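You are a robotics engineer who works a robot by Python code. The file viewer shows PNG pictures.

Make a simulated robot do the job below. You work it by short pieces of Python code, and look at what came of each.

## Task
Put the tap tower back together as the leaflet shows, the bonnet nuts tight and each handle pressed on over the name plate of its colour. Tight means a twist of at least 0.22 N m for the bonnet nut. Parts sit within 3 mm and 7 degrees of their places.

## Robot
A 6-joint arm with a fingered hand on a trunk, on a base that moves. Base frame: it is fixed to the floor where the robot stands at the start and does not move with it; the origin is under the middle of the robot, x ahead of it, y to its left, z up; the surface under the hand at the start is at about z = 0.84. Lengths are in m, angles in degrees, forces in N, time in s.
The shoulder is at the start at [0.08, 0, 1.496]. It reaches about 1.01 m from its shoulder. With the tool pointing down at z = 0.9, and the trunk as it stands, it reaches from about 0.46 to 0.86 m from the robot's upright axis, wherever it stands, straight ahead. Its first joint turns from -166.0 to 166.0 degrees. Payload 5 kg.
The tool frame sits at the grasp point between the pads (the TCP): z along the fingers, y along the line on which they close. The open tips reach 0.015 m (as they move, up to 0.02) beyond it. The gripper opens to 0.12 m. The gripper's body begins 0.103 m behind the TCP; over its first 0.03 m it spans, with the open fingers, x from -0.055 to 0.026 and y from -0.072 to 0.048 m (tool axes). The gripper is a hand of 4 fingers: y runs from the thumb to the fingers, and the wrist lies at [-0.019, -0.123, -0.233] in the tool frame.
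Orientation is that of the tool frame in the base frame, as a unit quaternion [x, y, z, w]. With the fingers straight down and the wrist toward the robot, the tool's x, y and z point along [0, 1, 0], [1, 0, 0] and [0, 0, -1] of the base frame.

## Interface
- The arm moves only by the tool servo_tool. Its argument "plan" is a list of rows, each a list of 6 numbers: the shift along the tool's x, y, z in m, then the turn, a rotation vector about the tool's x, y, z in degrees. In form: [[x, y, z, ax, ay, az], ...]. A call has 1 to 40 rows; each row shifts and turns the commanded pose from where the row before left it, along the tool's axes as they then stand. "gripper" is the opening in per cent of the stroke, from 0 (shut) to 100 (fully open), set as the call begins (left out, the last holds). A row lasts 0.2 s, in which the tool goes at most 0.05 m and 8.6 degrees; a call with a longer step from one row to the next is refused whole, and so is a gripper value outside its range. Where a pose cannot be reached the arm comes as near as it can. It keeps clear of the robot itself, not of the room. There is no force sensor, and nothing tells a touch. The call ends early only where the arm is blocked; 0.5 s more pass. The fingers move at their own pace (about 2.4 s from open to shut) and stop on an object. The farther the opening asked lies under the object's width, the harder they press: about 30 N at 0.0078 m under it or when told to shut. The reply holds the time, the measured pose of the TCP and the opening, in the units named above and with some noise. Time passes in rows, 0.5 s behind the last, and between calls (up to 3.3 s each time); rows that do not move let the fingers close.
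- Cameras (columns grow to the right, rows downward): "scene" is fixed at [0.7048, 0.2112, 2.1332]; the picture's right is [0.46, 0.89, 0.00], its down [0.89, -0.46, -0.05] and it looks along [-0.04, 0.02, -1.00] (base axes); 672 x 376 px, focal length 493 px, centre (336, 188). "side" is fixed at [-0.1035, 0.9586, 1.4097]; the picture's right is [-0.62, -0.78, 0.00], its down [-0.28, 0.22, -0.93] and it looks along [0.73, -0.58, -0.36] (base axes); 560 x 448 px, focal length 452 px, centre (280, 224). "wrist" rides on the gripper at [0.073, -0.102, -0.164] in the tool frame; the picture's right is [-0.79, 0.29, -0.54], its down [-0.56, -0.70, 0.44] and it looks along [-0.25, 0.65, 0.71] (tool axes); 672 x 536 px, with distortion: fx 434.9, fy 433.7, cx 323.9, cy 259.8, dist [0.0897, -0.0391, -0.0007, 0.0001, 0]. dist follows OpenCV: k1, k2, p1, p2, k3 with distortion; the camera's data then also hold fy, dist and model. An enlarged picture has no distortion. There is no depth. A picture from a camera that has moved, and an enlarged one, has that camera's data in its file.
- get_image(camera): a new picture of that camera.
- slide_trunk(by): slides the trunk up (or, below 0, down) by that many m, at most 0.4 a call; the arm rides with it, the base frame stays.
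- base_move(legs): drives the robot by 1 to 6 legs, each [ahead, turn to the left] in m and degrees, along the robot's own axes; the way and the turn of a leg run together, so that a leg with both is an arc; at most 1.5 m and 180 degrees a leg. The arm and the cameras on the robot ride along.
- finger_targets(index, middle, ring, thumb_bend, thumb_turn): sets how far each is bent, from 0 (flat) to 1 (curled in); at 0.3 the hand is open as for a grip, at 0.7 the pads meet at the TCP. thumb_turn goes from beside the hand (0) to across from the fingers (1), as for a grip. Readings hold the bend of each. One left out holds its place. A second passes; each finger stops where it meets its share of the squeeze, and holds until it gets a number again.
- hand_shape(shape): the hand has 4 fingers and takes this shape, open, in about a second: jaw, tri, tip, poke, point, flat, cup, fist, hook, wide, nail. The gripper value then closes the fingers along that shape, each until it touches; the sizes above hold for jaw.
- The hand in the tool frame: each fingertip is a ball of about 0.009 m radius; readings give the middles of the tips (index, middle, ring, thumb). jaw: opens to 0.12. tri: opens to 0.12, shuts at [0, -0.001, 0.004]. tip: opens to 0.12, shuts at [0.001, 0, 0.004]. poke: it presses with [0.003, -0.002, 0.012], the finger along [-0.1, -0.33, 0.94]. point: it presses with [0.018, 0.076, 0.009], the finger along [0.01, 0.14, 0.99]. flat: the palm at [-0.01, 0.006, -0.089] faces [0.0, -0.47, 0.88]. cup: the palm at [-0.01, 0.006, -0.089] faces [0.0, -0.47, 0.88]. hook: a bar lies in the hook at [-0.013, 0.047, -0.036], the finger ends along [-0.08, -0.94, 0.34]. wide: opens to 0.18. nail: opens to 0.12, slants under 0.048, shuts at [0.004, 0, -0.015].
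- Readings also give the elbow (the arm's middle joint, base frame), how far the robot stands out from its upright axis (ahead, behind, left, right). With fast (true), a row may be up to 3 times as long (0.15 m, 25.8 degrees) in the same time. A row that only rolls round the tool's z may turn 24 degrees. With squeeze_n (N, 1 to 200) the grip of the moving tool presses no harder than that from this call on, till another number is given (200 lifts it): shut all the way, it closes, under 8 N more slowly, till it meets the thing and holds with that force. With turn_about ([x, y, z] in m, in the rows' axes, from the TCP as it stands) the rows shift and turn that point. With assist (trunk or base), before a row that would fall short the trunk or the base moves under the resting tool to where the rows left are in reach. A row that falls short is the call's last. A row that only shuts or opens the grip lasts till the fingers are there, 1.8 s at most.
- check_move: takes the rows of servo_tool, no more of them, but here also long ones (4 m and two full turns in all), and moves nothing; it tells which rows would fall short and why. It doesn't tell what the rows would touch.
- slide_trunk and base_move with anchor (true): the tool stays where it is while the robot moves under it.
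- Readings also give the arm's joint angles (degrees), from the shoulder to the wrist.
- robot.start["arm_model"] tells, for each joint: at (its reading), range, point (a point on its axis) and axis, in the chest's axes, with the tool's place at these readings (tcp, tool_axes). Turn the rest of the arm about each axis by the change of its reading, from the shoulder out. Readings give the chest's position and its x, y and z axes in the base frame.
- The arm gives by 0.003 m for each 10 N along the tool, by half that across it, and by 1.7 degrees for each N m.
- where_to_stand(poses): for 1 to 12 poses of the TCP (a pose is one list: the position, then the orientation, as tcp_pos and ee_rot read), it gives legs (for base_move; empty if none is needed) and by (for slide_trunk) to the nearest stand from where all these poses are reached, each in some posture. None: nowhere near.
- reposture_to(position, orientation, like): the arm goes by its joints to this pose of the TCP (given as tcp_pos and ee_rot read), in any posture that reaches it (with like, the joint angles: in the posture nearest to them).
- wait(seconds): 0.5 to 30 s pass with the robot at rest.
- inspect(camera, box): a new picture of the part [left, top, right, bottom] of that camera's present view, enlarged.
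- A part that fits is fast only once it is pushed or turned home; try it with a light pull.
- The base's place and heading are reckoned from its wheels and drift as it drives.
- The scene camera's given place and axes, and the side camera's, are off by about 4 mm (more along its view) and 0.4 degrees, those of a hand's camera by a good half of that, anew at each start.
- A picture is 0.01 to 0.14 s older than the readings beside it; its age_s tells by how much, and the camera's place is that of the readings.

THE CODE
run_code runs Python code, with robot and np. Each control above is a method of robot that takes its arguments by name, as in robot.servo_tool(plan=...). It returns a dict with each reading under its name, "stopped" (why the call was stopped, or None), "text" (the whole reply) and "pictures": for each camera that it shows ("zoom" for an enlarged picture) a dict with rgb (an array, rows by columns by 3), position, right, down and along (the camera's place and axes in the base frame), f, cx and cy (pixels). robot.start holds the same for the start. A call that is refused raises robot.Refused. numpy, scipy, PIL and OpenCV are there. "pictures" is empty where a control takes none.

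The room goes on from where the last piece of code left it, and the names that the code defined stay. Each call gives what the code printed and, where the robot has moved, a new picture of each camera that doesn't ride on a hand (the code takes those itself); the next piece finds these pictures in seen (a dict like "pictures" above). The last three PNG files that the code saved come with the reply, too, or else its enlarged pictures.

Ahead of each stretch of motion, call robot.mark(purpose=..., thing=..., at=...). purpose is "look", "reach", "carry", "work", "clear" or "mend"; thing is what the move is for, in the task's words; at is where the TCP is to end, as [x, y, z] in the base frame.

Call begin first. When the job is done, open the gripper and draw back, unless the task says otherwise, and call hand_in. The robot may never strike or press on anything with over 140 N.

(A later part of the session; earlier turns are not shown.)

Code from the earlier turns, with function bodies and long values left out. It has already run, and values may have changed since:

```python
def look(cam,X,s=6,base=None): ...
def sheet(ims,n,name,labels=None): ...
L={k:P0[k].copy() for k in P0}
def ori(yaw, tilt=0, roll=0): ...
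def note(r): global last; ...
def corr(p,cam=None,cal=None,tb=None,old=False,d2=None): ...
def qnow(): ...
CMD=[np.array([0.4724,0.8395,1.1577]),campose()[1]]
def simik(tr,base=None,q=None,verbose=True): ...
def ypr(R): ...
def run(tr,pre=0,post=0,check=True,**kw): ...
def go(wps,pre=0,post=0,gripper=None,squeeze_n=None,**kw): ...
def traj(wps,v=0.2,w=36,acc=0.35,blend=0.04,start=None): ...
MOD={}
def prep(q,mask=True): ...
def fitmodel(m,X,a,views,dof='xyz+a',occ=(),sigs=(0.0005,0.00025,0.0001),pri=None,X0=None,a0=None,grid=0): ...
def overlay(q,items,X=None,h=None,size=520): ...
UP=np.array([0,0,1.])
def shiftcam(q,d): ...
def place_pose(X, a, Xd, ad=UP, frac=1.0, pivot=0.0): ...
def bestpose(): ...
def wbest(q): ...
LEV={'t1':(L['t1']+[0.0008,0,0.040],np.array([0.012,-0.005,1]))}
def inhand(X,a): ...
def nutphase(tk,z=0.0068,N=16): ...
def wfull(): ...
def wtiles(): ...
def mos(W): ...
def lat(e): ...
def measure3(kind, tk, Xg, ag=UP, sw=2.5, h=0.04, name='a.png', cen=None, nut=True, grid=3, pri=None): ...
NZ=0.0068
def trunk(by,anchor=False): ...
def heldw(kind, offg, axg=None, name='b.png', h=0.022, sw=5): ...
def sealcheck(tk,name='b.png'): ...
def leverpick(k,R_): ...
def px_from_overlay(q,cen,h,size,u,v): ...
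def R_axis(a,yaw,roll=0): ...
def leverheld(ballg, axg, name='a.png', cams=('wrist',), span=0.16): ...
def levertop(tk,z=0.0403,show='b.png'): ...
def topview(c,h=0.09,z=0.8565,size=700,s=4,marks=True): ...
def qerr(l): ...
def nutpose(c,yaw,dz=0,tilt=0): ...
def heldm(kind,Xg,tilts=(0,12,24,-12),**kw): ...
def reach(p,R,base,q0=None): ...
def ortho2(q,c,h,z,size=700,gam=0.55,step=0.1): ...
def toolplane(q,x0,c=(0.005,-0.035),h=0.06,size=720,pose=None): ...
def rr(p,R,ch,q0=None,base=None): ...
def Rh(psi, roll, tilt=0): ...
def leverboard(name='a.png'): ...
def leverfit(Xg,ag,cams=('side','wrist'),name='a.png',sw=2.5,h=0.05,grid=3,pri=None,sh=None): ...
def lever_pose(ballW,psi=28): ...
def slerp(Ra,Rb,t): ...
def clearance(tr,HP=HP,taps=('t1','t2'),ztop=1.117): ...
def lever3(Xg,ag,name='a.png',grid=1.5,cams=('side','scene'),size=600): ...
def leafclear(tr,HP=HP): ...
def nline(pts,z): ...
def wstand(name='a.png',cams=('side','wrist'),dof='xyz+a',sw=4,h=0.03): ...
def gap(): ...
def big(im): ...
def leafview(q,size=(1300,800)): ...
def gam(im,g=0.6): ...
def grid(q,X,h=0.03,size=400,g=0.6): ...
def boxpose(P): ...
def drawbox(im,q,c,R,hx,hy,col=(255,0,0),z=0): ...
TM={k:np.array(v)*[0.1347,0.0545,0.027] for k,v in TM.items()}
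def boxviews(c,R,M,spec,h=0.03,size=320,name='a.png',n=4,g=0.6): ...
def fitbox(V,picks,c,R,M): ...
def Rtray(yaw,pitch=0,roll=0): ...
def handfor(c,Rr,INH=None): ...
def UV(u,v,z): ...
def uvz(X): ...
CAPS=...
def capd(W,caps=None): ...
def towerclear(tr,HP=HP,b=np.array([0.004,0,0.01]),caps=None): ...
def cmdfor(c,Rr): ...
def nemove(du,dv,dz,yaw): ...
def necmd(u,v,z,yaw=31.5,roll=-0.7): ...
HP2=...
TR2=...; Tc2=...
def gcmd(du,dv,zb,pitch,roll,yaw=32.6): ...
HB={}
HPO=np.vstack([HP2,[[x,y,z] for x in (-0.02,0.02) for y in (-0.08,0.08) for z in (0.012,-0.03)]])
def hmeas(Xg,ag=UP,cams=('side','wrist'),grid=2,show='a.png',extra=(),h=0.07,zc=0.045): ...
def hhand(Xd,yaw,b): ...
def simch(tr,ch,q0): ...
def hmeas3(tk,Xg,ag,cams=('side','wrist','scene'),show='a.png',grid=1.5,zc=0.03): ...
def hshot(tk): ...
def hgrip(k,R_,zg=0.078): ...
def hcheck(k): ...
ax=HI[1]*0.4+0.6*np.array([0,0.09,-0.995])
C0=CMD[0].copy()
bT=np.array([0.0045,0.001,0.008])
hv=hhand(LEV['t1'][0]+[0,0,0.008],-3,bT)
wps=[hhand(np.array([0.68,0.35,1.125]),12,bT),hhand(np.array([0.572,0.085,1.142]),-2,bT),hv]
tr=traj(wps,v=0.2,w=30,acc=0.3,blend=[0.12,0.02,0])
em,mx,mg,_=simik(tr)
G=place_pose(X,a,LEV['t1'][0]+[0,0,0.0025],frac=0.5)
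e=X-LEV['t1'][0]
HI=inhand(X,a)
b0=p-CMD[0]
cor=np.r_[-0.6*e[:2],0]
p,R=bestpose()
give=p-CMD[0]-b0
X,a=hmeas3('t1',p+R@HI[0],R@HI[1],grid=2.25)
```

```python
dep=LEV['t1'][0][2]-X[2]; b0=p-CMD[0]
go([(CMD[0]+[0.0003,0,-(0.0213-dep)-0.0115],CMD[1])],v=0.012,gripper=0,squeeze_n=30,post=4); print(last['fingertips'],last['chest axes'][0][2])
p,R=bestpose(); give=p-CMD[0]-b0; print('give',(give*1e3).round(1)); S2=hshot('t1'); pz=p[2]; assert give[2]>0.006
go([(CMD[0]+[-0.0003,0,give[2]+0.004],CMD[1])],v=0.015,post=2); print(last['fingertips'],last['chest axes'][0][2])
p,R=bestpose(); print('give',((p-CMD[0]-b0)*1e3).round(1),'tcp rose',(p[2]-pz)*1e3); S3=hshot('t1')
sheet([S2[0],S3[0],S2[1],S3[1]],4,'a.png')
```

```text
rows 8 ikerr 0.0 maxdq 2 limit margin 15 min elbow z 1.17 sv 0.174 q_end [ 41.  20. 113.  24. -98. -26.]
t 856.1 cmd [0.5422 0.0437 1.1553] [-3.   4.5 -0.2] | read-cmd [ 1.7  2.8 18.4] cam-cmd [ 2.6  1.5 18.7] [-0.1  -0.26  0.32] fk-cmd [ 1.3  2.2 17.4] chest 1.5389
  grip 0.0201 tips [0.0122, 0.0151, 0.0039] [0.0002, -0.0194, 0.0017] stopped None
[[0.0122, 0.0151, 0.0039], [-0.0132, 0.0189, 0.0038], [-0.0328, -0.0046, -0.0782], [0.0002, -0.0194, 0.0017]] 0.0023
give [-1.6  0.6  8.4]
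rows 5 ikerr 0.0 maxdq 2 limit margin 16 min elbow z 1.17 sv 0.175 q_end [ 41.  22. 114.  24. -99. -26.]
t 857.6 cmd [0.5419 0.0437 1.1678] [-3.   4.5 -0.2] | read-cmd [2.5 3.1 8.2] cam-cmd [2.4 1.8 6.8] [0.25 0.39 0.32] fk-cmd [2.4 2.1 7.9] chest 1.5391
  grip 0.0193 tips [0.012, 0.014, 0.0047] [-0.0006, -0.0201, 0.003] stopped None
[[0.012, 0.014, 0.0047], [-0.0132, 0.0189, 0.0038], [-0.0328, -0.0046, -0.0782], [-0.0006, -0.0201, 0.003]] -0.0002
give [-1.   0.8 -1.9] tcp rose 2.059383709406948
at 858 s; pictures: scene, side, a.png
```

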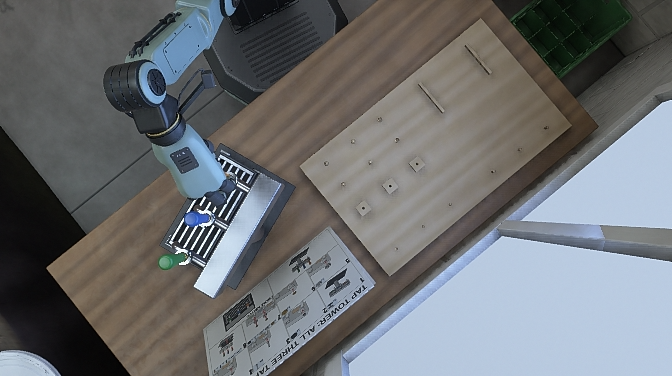

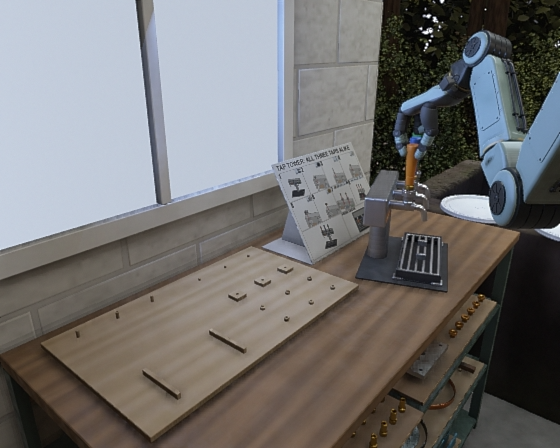

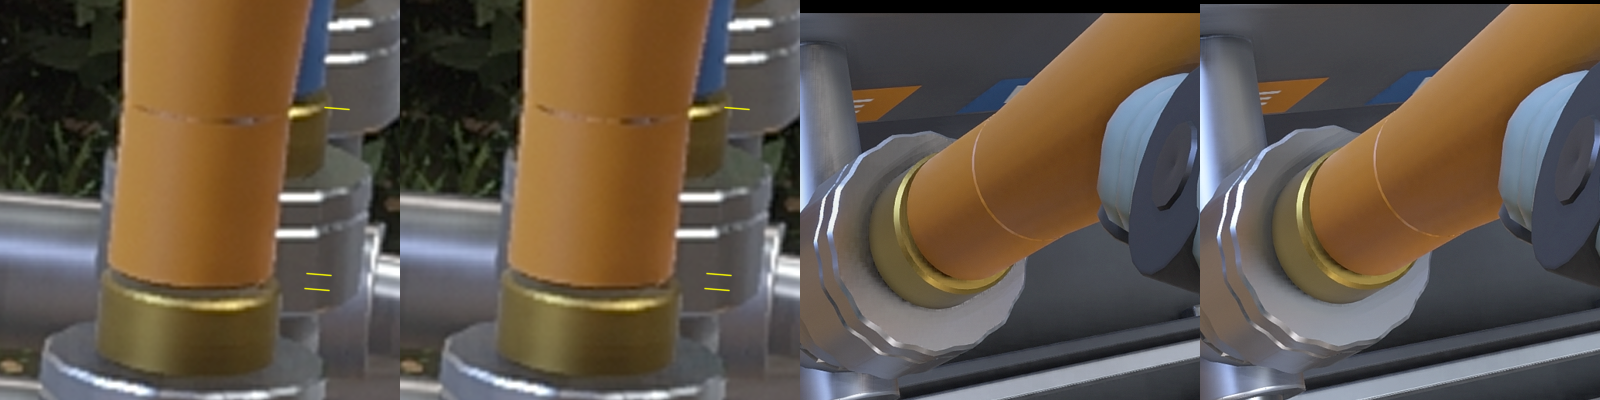

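```python
go([(CMD[0]+[0,0,0.0016],CMD[1])],v=0.012,post=1); print(last['fingertips'],last['chest axes'][0][2])
p,R=bestpose(); print('give',((p-CMD[0]-b0)*1e3).round(1),'tcp rose',(p[2]-pz)*1e3); S3=hshot('t1')
sheet([S2[0],S3[0],S2[1],S3[1]],4,'a.png')
CAPS.append((UV(-0.0952,0.045,1.10),UV(-0.0952,0.045,1.182),0.0146))
for end in [(np.array([0.55,0.30,1.23]),ori(0,25,0)),(np.array([0.56,0.27,1.22]),ori(-20,22,0))]:
    wps=[(CMD[0]+[0,0,0.05],ori(-3,7,0)),(CMD[0]+[0.0,0.09,0.06],ori(-5,14,0)),end]
    tr=traj(wps,v=0.2,w=30,blend=[0.012,0.04,0]); simik(tr); print(towerclear(tr,HP2))
```

```text
rows 1 ikerr 0.1 maxdq 1 limit margin 15 min elbow z 1.17 sv 0.176 q_end [  41.   22.  114.   24. -100.  -26.]
t 858.1 cmd [0.5419 0.0437 1.1694] [-3.   4.5 -0.2] | read-cmd [2.7 3.  6.6] cam-cmd [2.6 1.8 5.3] [0.3  0.47 0.33] fk-cmd [2.3 2.1 5.8] chest 1.5391
  grip 0.0194 tips [0.0117, 0.0138, 0.004] [-0.0006, -0.0201, 0.003] stopped None
[[0.0117, 0.0138, 0.004], [-0.0132, 0.0189, 0.0038], [-0.0328, -0.0046, -0.0782], [-0.0006, -0.0201, 0.003]] 0.0
give [-1.   0.7 -3.7] tcp rose 1.8826148243047403
rows 11 ikerr 0.1 maxdq 6 limit margin 5 min elbow z 1.13 sv 0.116 q_end [  9.   3. 142.   8. -83.  -5.]
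[-1, 17, 39, 49, 67, 93, 124, 157, 186, 205, 213]
rows 10 ikerr 0.1 maxdq 10 limit margin 8 min elbow z 1.14 sv 0.125 q_end [  1.   5. 139. -17. -87.  11.]
[-1, 18, 40, 50, 69, 96, 128, 157, 177, 185]
at 858 s; pictures: scene, side, a.png
```

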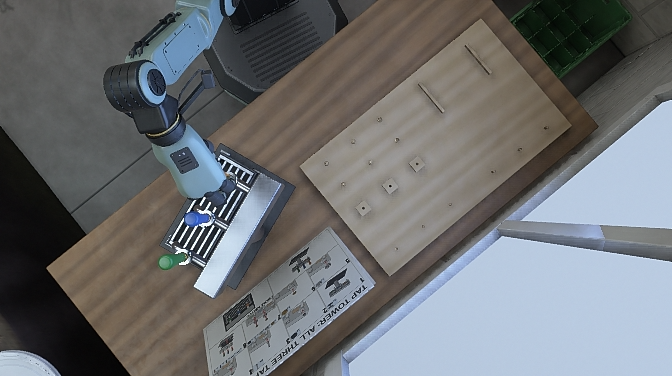

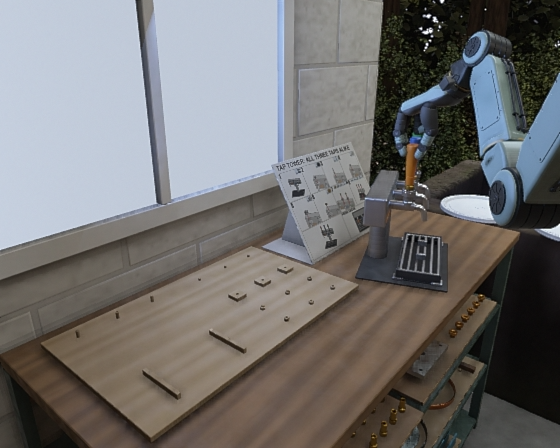

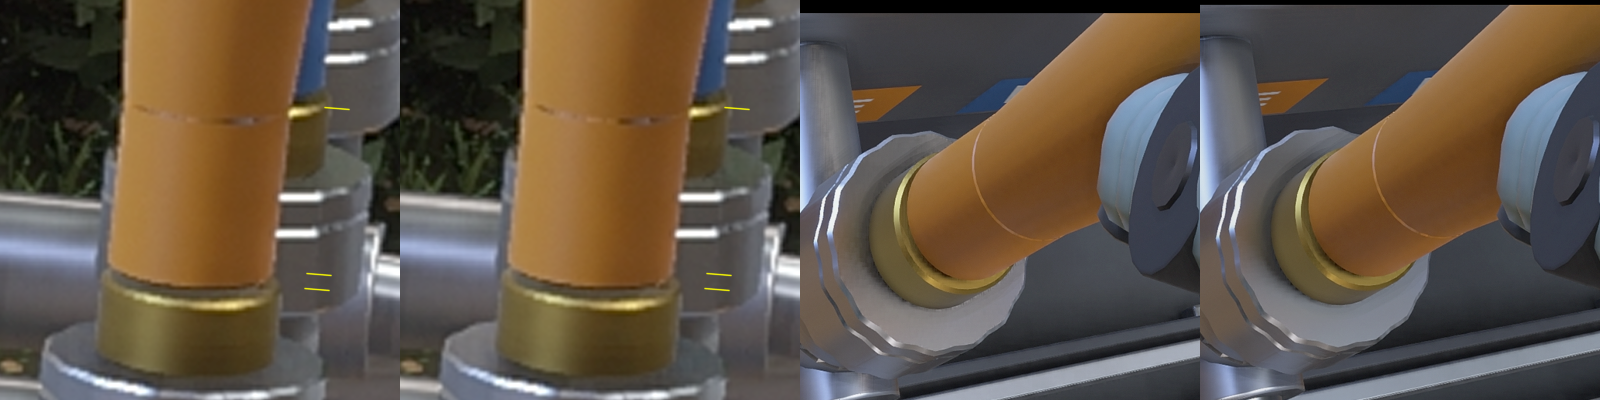

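```python
end=(UV(-0.07,-0.16,1.235),ori(0,26,0))
wps=[(CMD[0]+[0,0,0.052],ori(-3,8,0)),(CMD[0]+[-0.04,-0.02,0.066],ori(-2,15,0)),end]
tr=traj(wps,v=0.15,w=25,blend=[0.012,0.03,0]); em,mx,mg,_=simik(tr); print(towerclear(tr,HPO)); assert mg>2
robot.mark(purpose='clear',thing='orange handle',at=(end[0]+bT).round(4).tolist())
run([],post=1,gripper=70); assert last['grip_width']>0.06
run(tr,gripper=100,post=1)
ims=[]
for tk in ('t1','t2','t3'):
    Xs=LEV[tk][0]-[0,0,0.0213]
    Vh=[prep(corr(look(c_,Xs+[0,0,0.045],s=6)),False) for c_ in ('scene',)]+[prep(wbest(look('wrist',Xs+[0,0,0.03],s=2.5)),False)]
    X,a,s=fitmodel(MOD['h'],Xs,UP,Vh,'xyz+a',grid=0); print(tk,((X-Xs)*1e3).round(1),a.round(3),round(s,2))
    ims+=[overlay(q,[(MOD['h'],X,a)],Xs+[0,0,0.03],0.08,450) for q in Vh]
sheet(ims[0::2]+ims[1::2],3,'a.png')
cT=UV(0,0.05,1.02)
sheet([gam(corr(look('side',cT,s=2.2))['rgb'],0.75),gam(wbest(look('wrist',cT,s=1.0))['rgb'],0.75)],2,'b.png')
V=boxviews(Tc2,TR2,TM,[('scene','nl'),('scene','nr'),('scene','fl'),('side','nl'),('side','fl'),('side','fr'),('side','nr')],g=0.65,name='c.png',size=400,h=0.03)
```

```text
rows 11 ikerr 0.1 maxdq 6 limit margin 12 min elbow z 1.17 sv 0.167 q_end [  76.   21.  115.   61. -100.  -43.]
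[0, 18, 44, 56, 66, 70, 82, 100, 122, 138, 145]
t 860.1 cmd [0.5419 0.0437 1.1694] [-3.   4.5 -0.2] | read-cmd [ 3.4  1.6 10.9] cam-cmd [4.2 0.7 9.4] [0.28 0.11 0.29] fk-cmd [ 4.3  0.5 10.5] chest 1.5392
  grip 0.0836 tips [0.0117, 0.0511, 0.0051] [-0.0002, -0.0523, 0.0046] stopped None
rows 11 ikerr 0.1 maxdq 6 limit margin 12 min elbow z 1.17 sv 0.166 q_end [  76.   21.  115.   61. -100.  -43.]
t 862.7 cmd [ 0.3846 -0.088   1.235 ] [-0. 26.  0.] | read-cmd [2.5 1.  8.6] cam-cmd [2.2 1.5 9.7] [ 0.33 -0.14  0.25] fk-cmd [2.1 0.8 8.7] chest 1.5392
  grip 0.1148 tips [0.0114, 0.0669, 0.0044] [0.0002, -0.0686, 0.0018] stopped None
t1 [-0.5  1.2 -0.3] [ 0.021 -0.     1.   ] 2.53
t2 [ 0.5  0.9 -0.6] [-0.001  0.     1.   ] 2.71
t3 [ 0.4  0.9 -0.6] [-0.005 -0.001  1.   ] 2.63
at 863 s; pictures: scene, side, a.png, b.png, c.png
```

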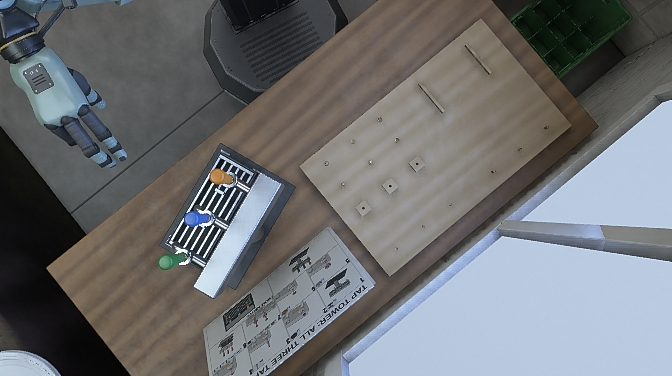

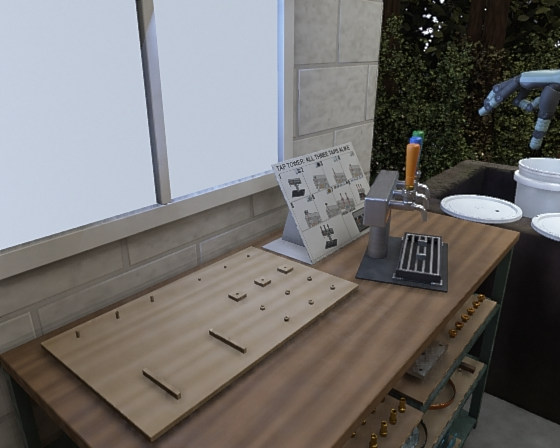

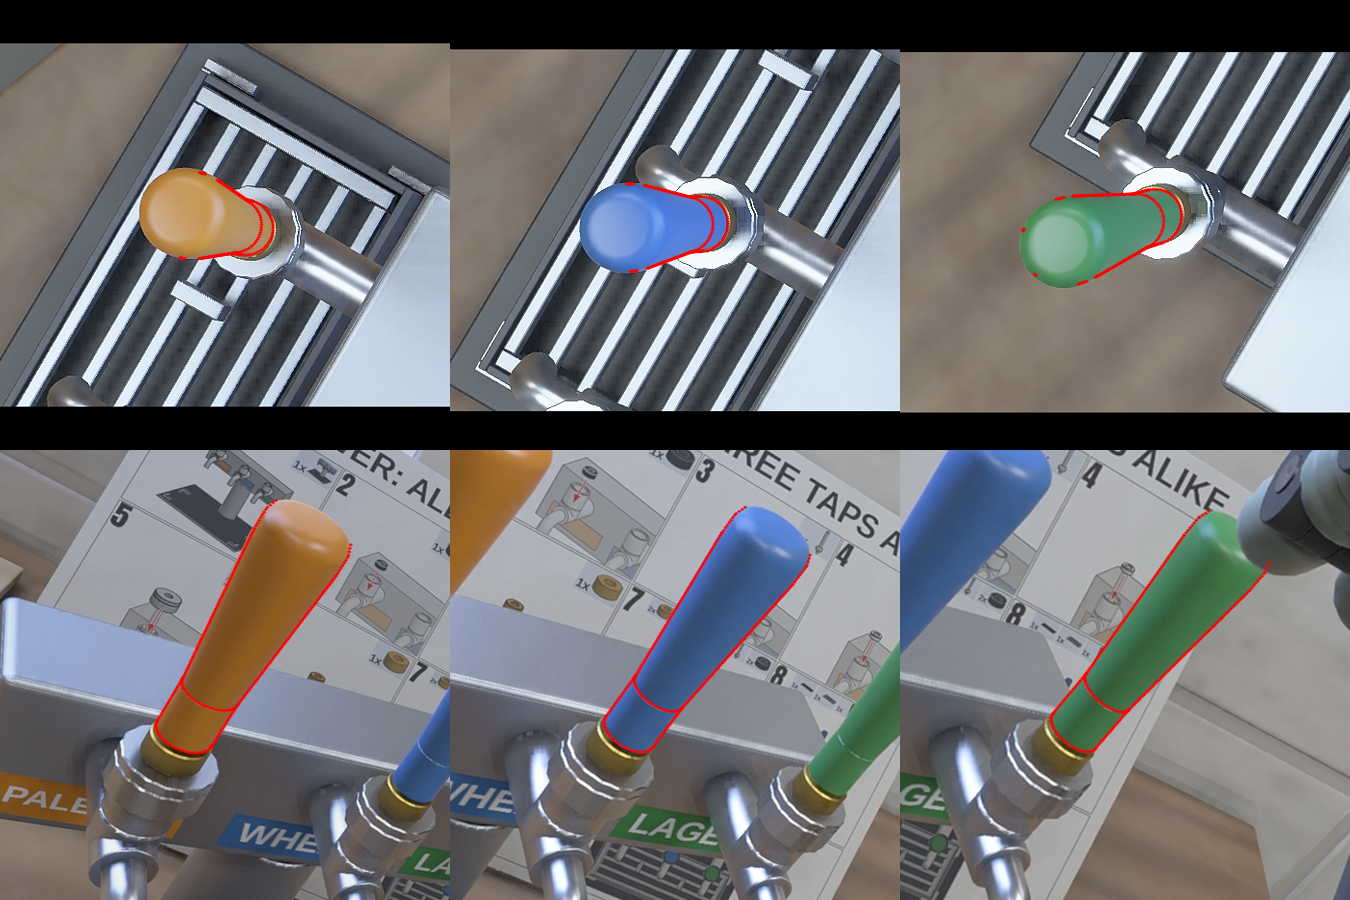

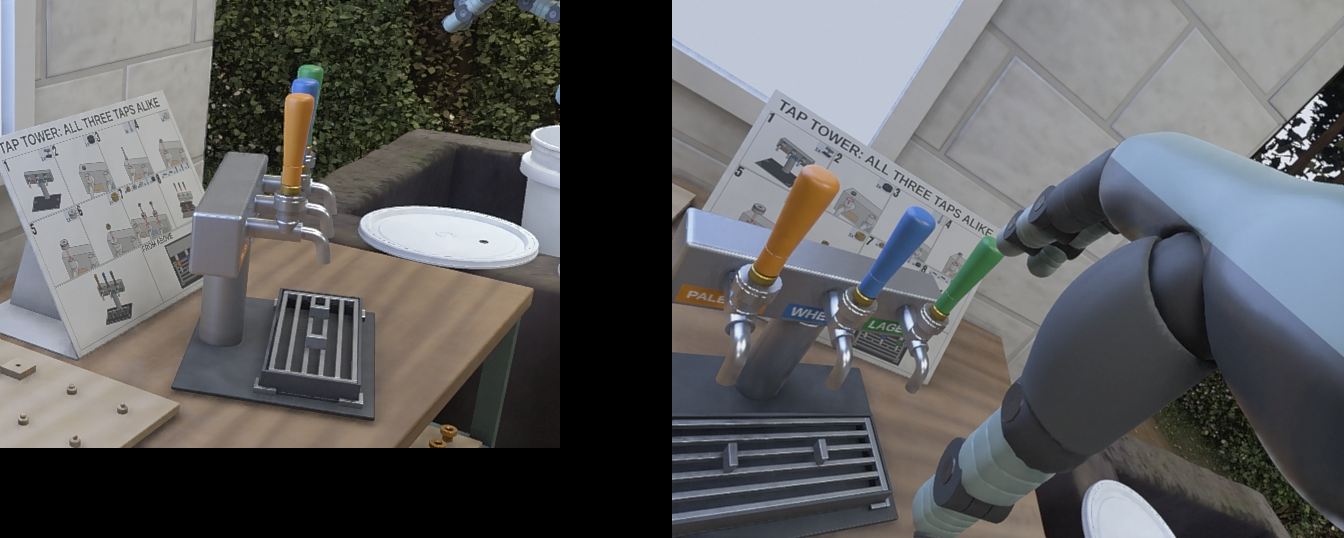

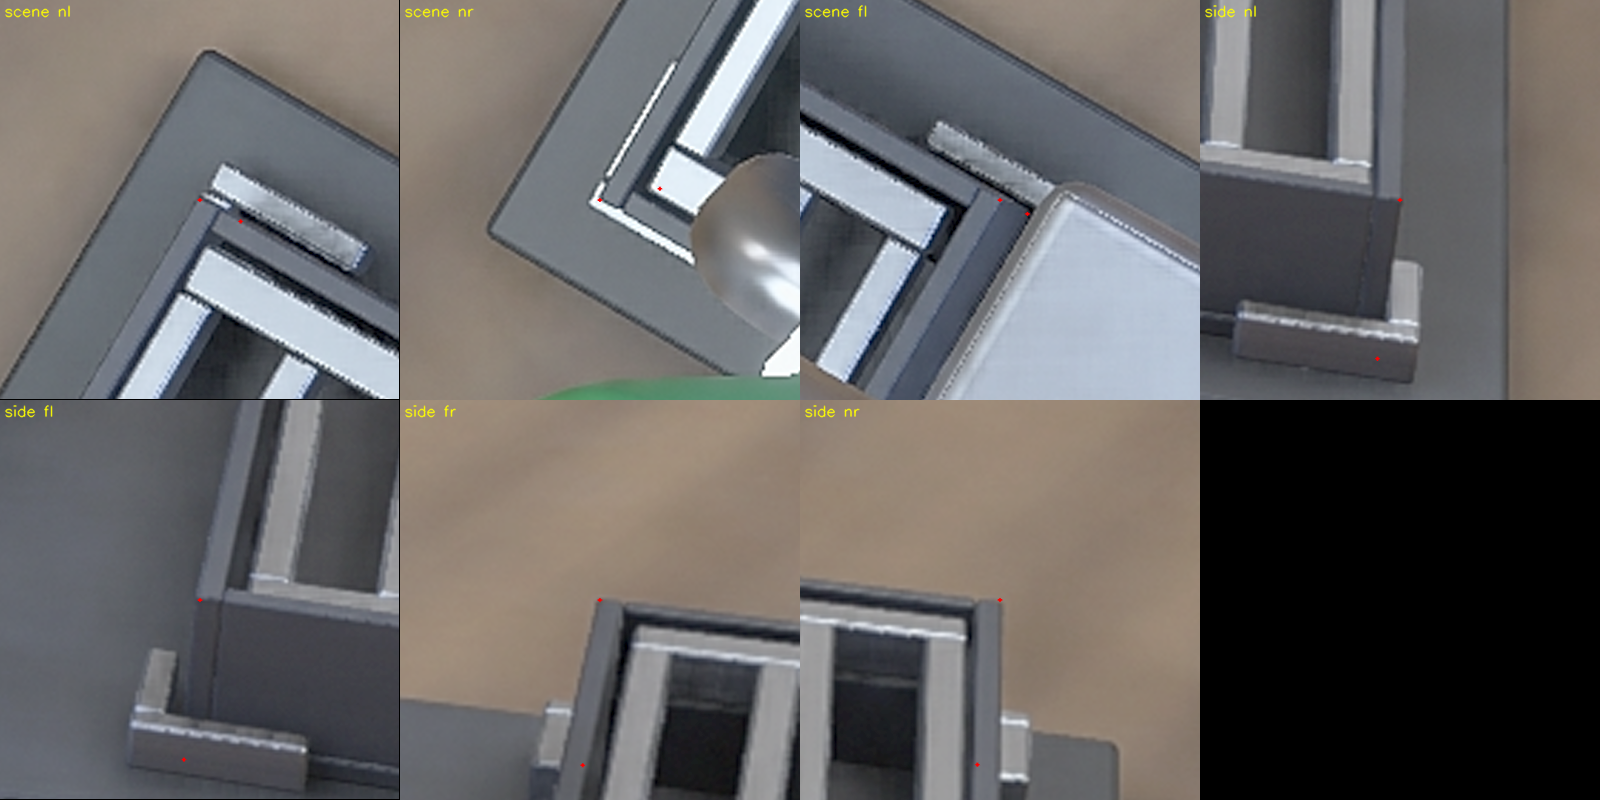

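```python
ims=[]
for tk in ('t1','t2','t3'):
    X=L[tk]+[0,0,0.008]; q=prep(wbest(look('wrist',X,s=6)),False)
    Xn,_,s=fitmodel(MOD['n'],L[tk]+[0,0,NZ],UP,[q],'img',grid=2); shiftcam(q,Xn-L[tk]-[0,0,NZ]); print(tk,((Xn-L[tk]-[0,0,NZ])*1e3).round(1),round(s,2))
    ims.append(overlay(q,[(MOD['n'],L[tk]+[0,0,NZ],UP),(MOD['c'],L[tk]+[0,0,0.017],UP),(MOD['h'],LEV[tk][0]-[0,0,0.0213],UP)],X,0.04,500))
sheet(ims,3,'a.png')
print(last['grip_width'],last['tcp_pos'])
```

```text
t1 [ 0.3  1.2 -0.2] 0.91
t2 [ 0.2  1.1 -0.4] 0.94
t3 [ 0.1  0.9 -0.5] 0.96
0.1148 [0.3871, -0.087, 1.2436]
at 863 s; pictures: a.png
```

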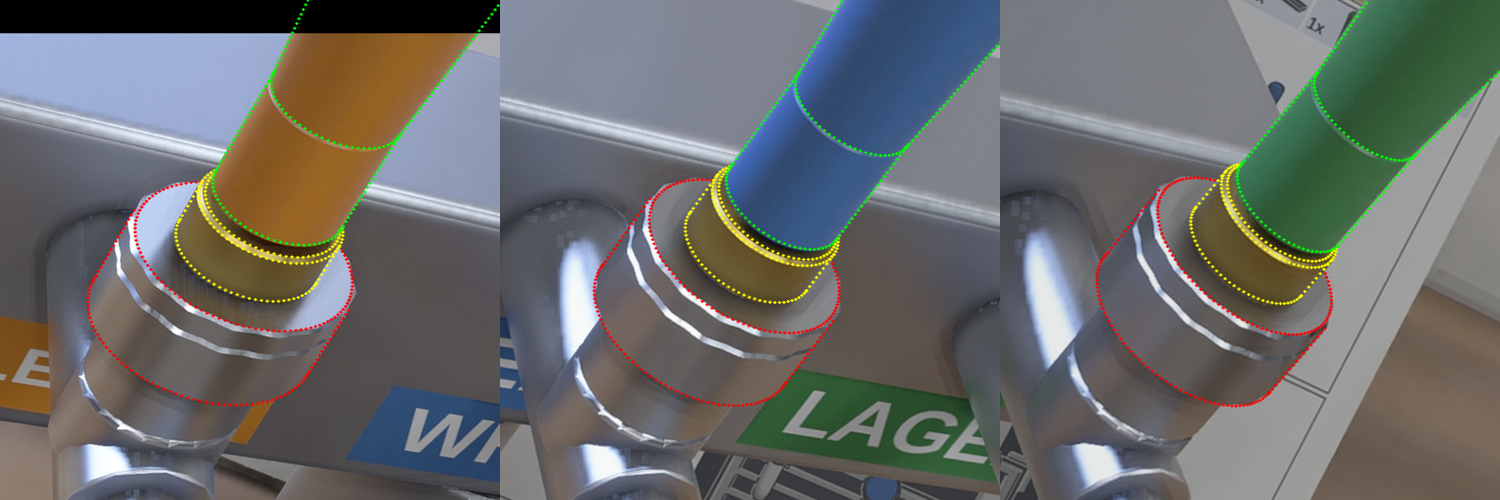

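Request:
hand_in()

```text
Handed in.
```

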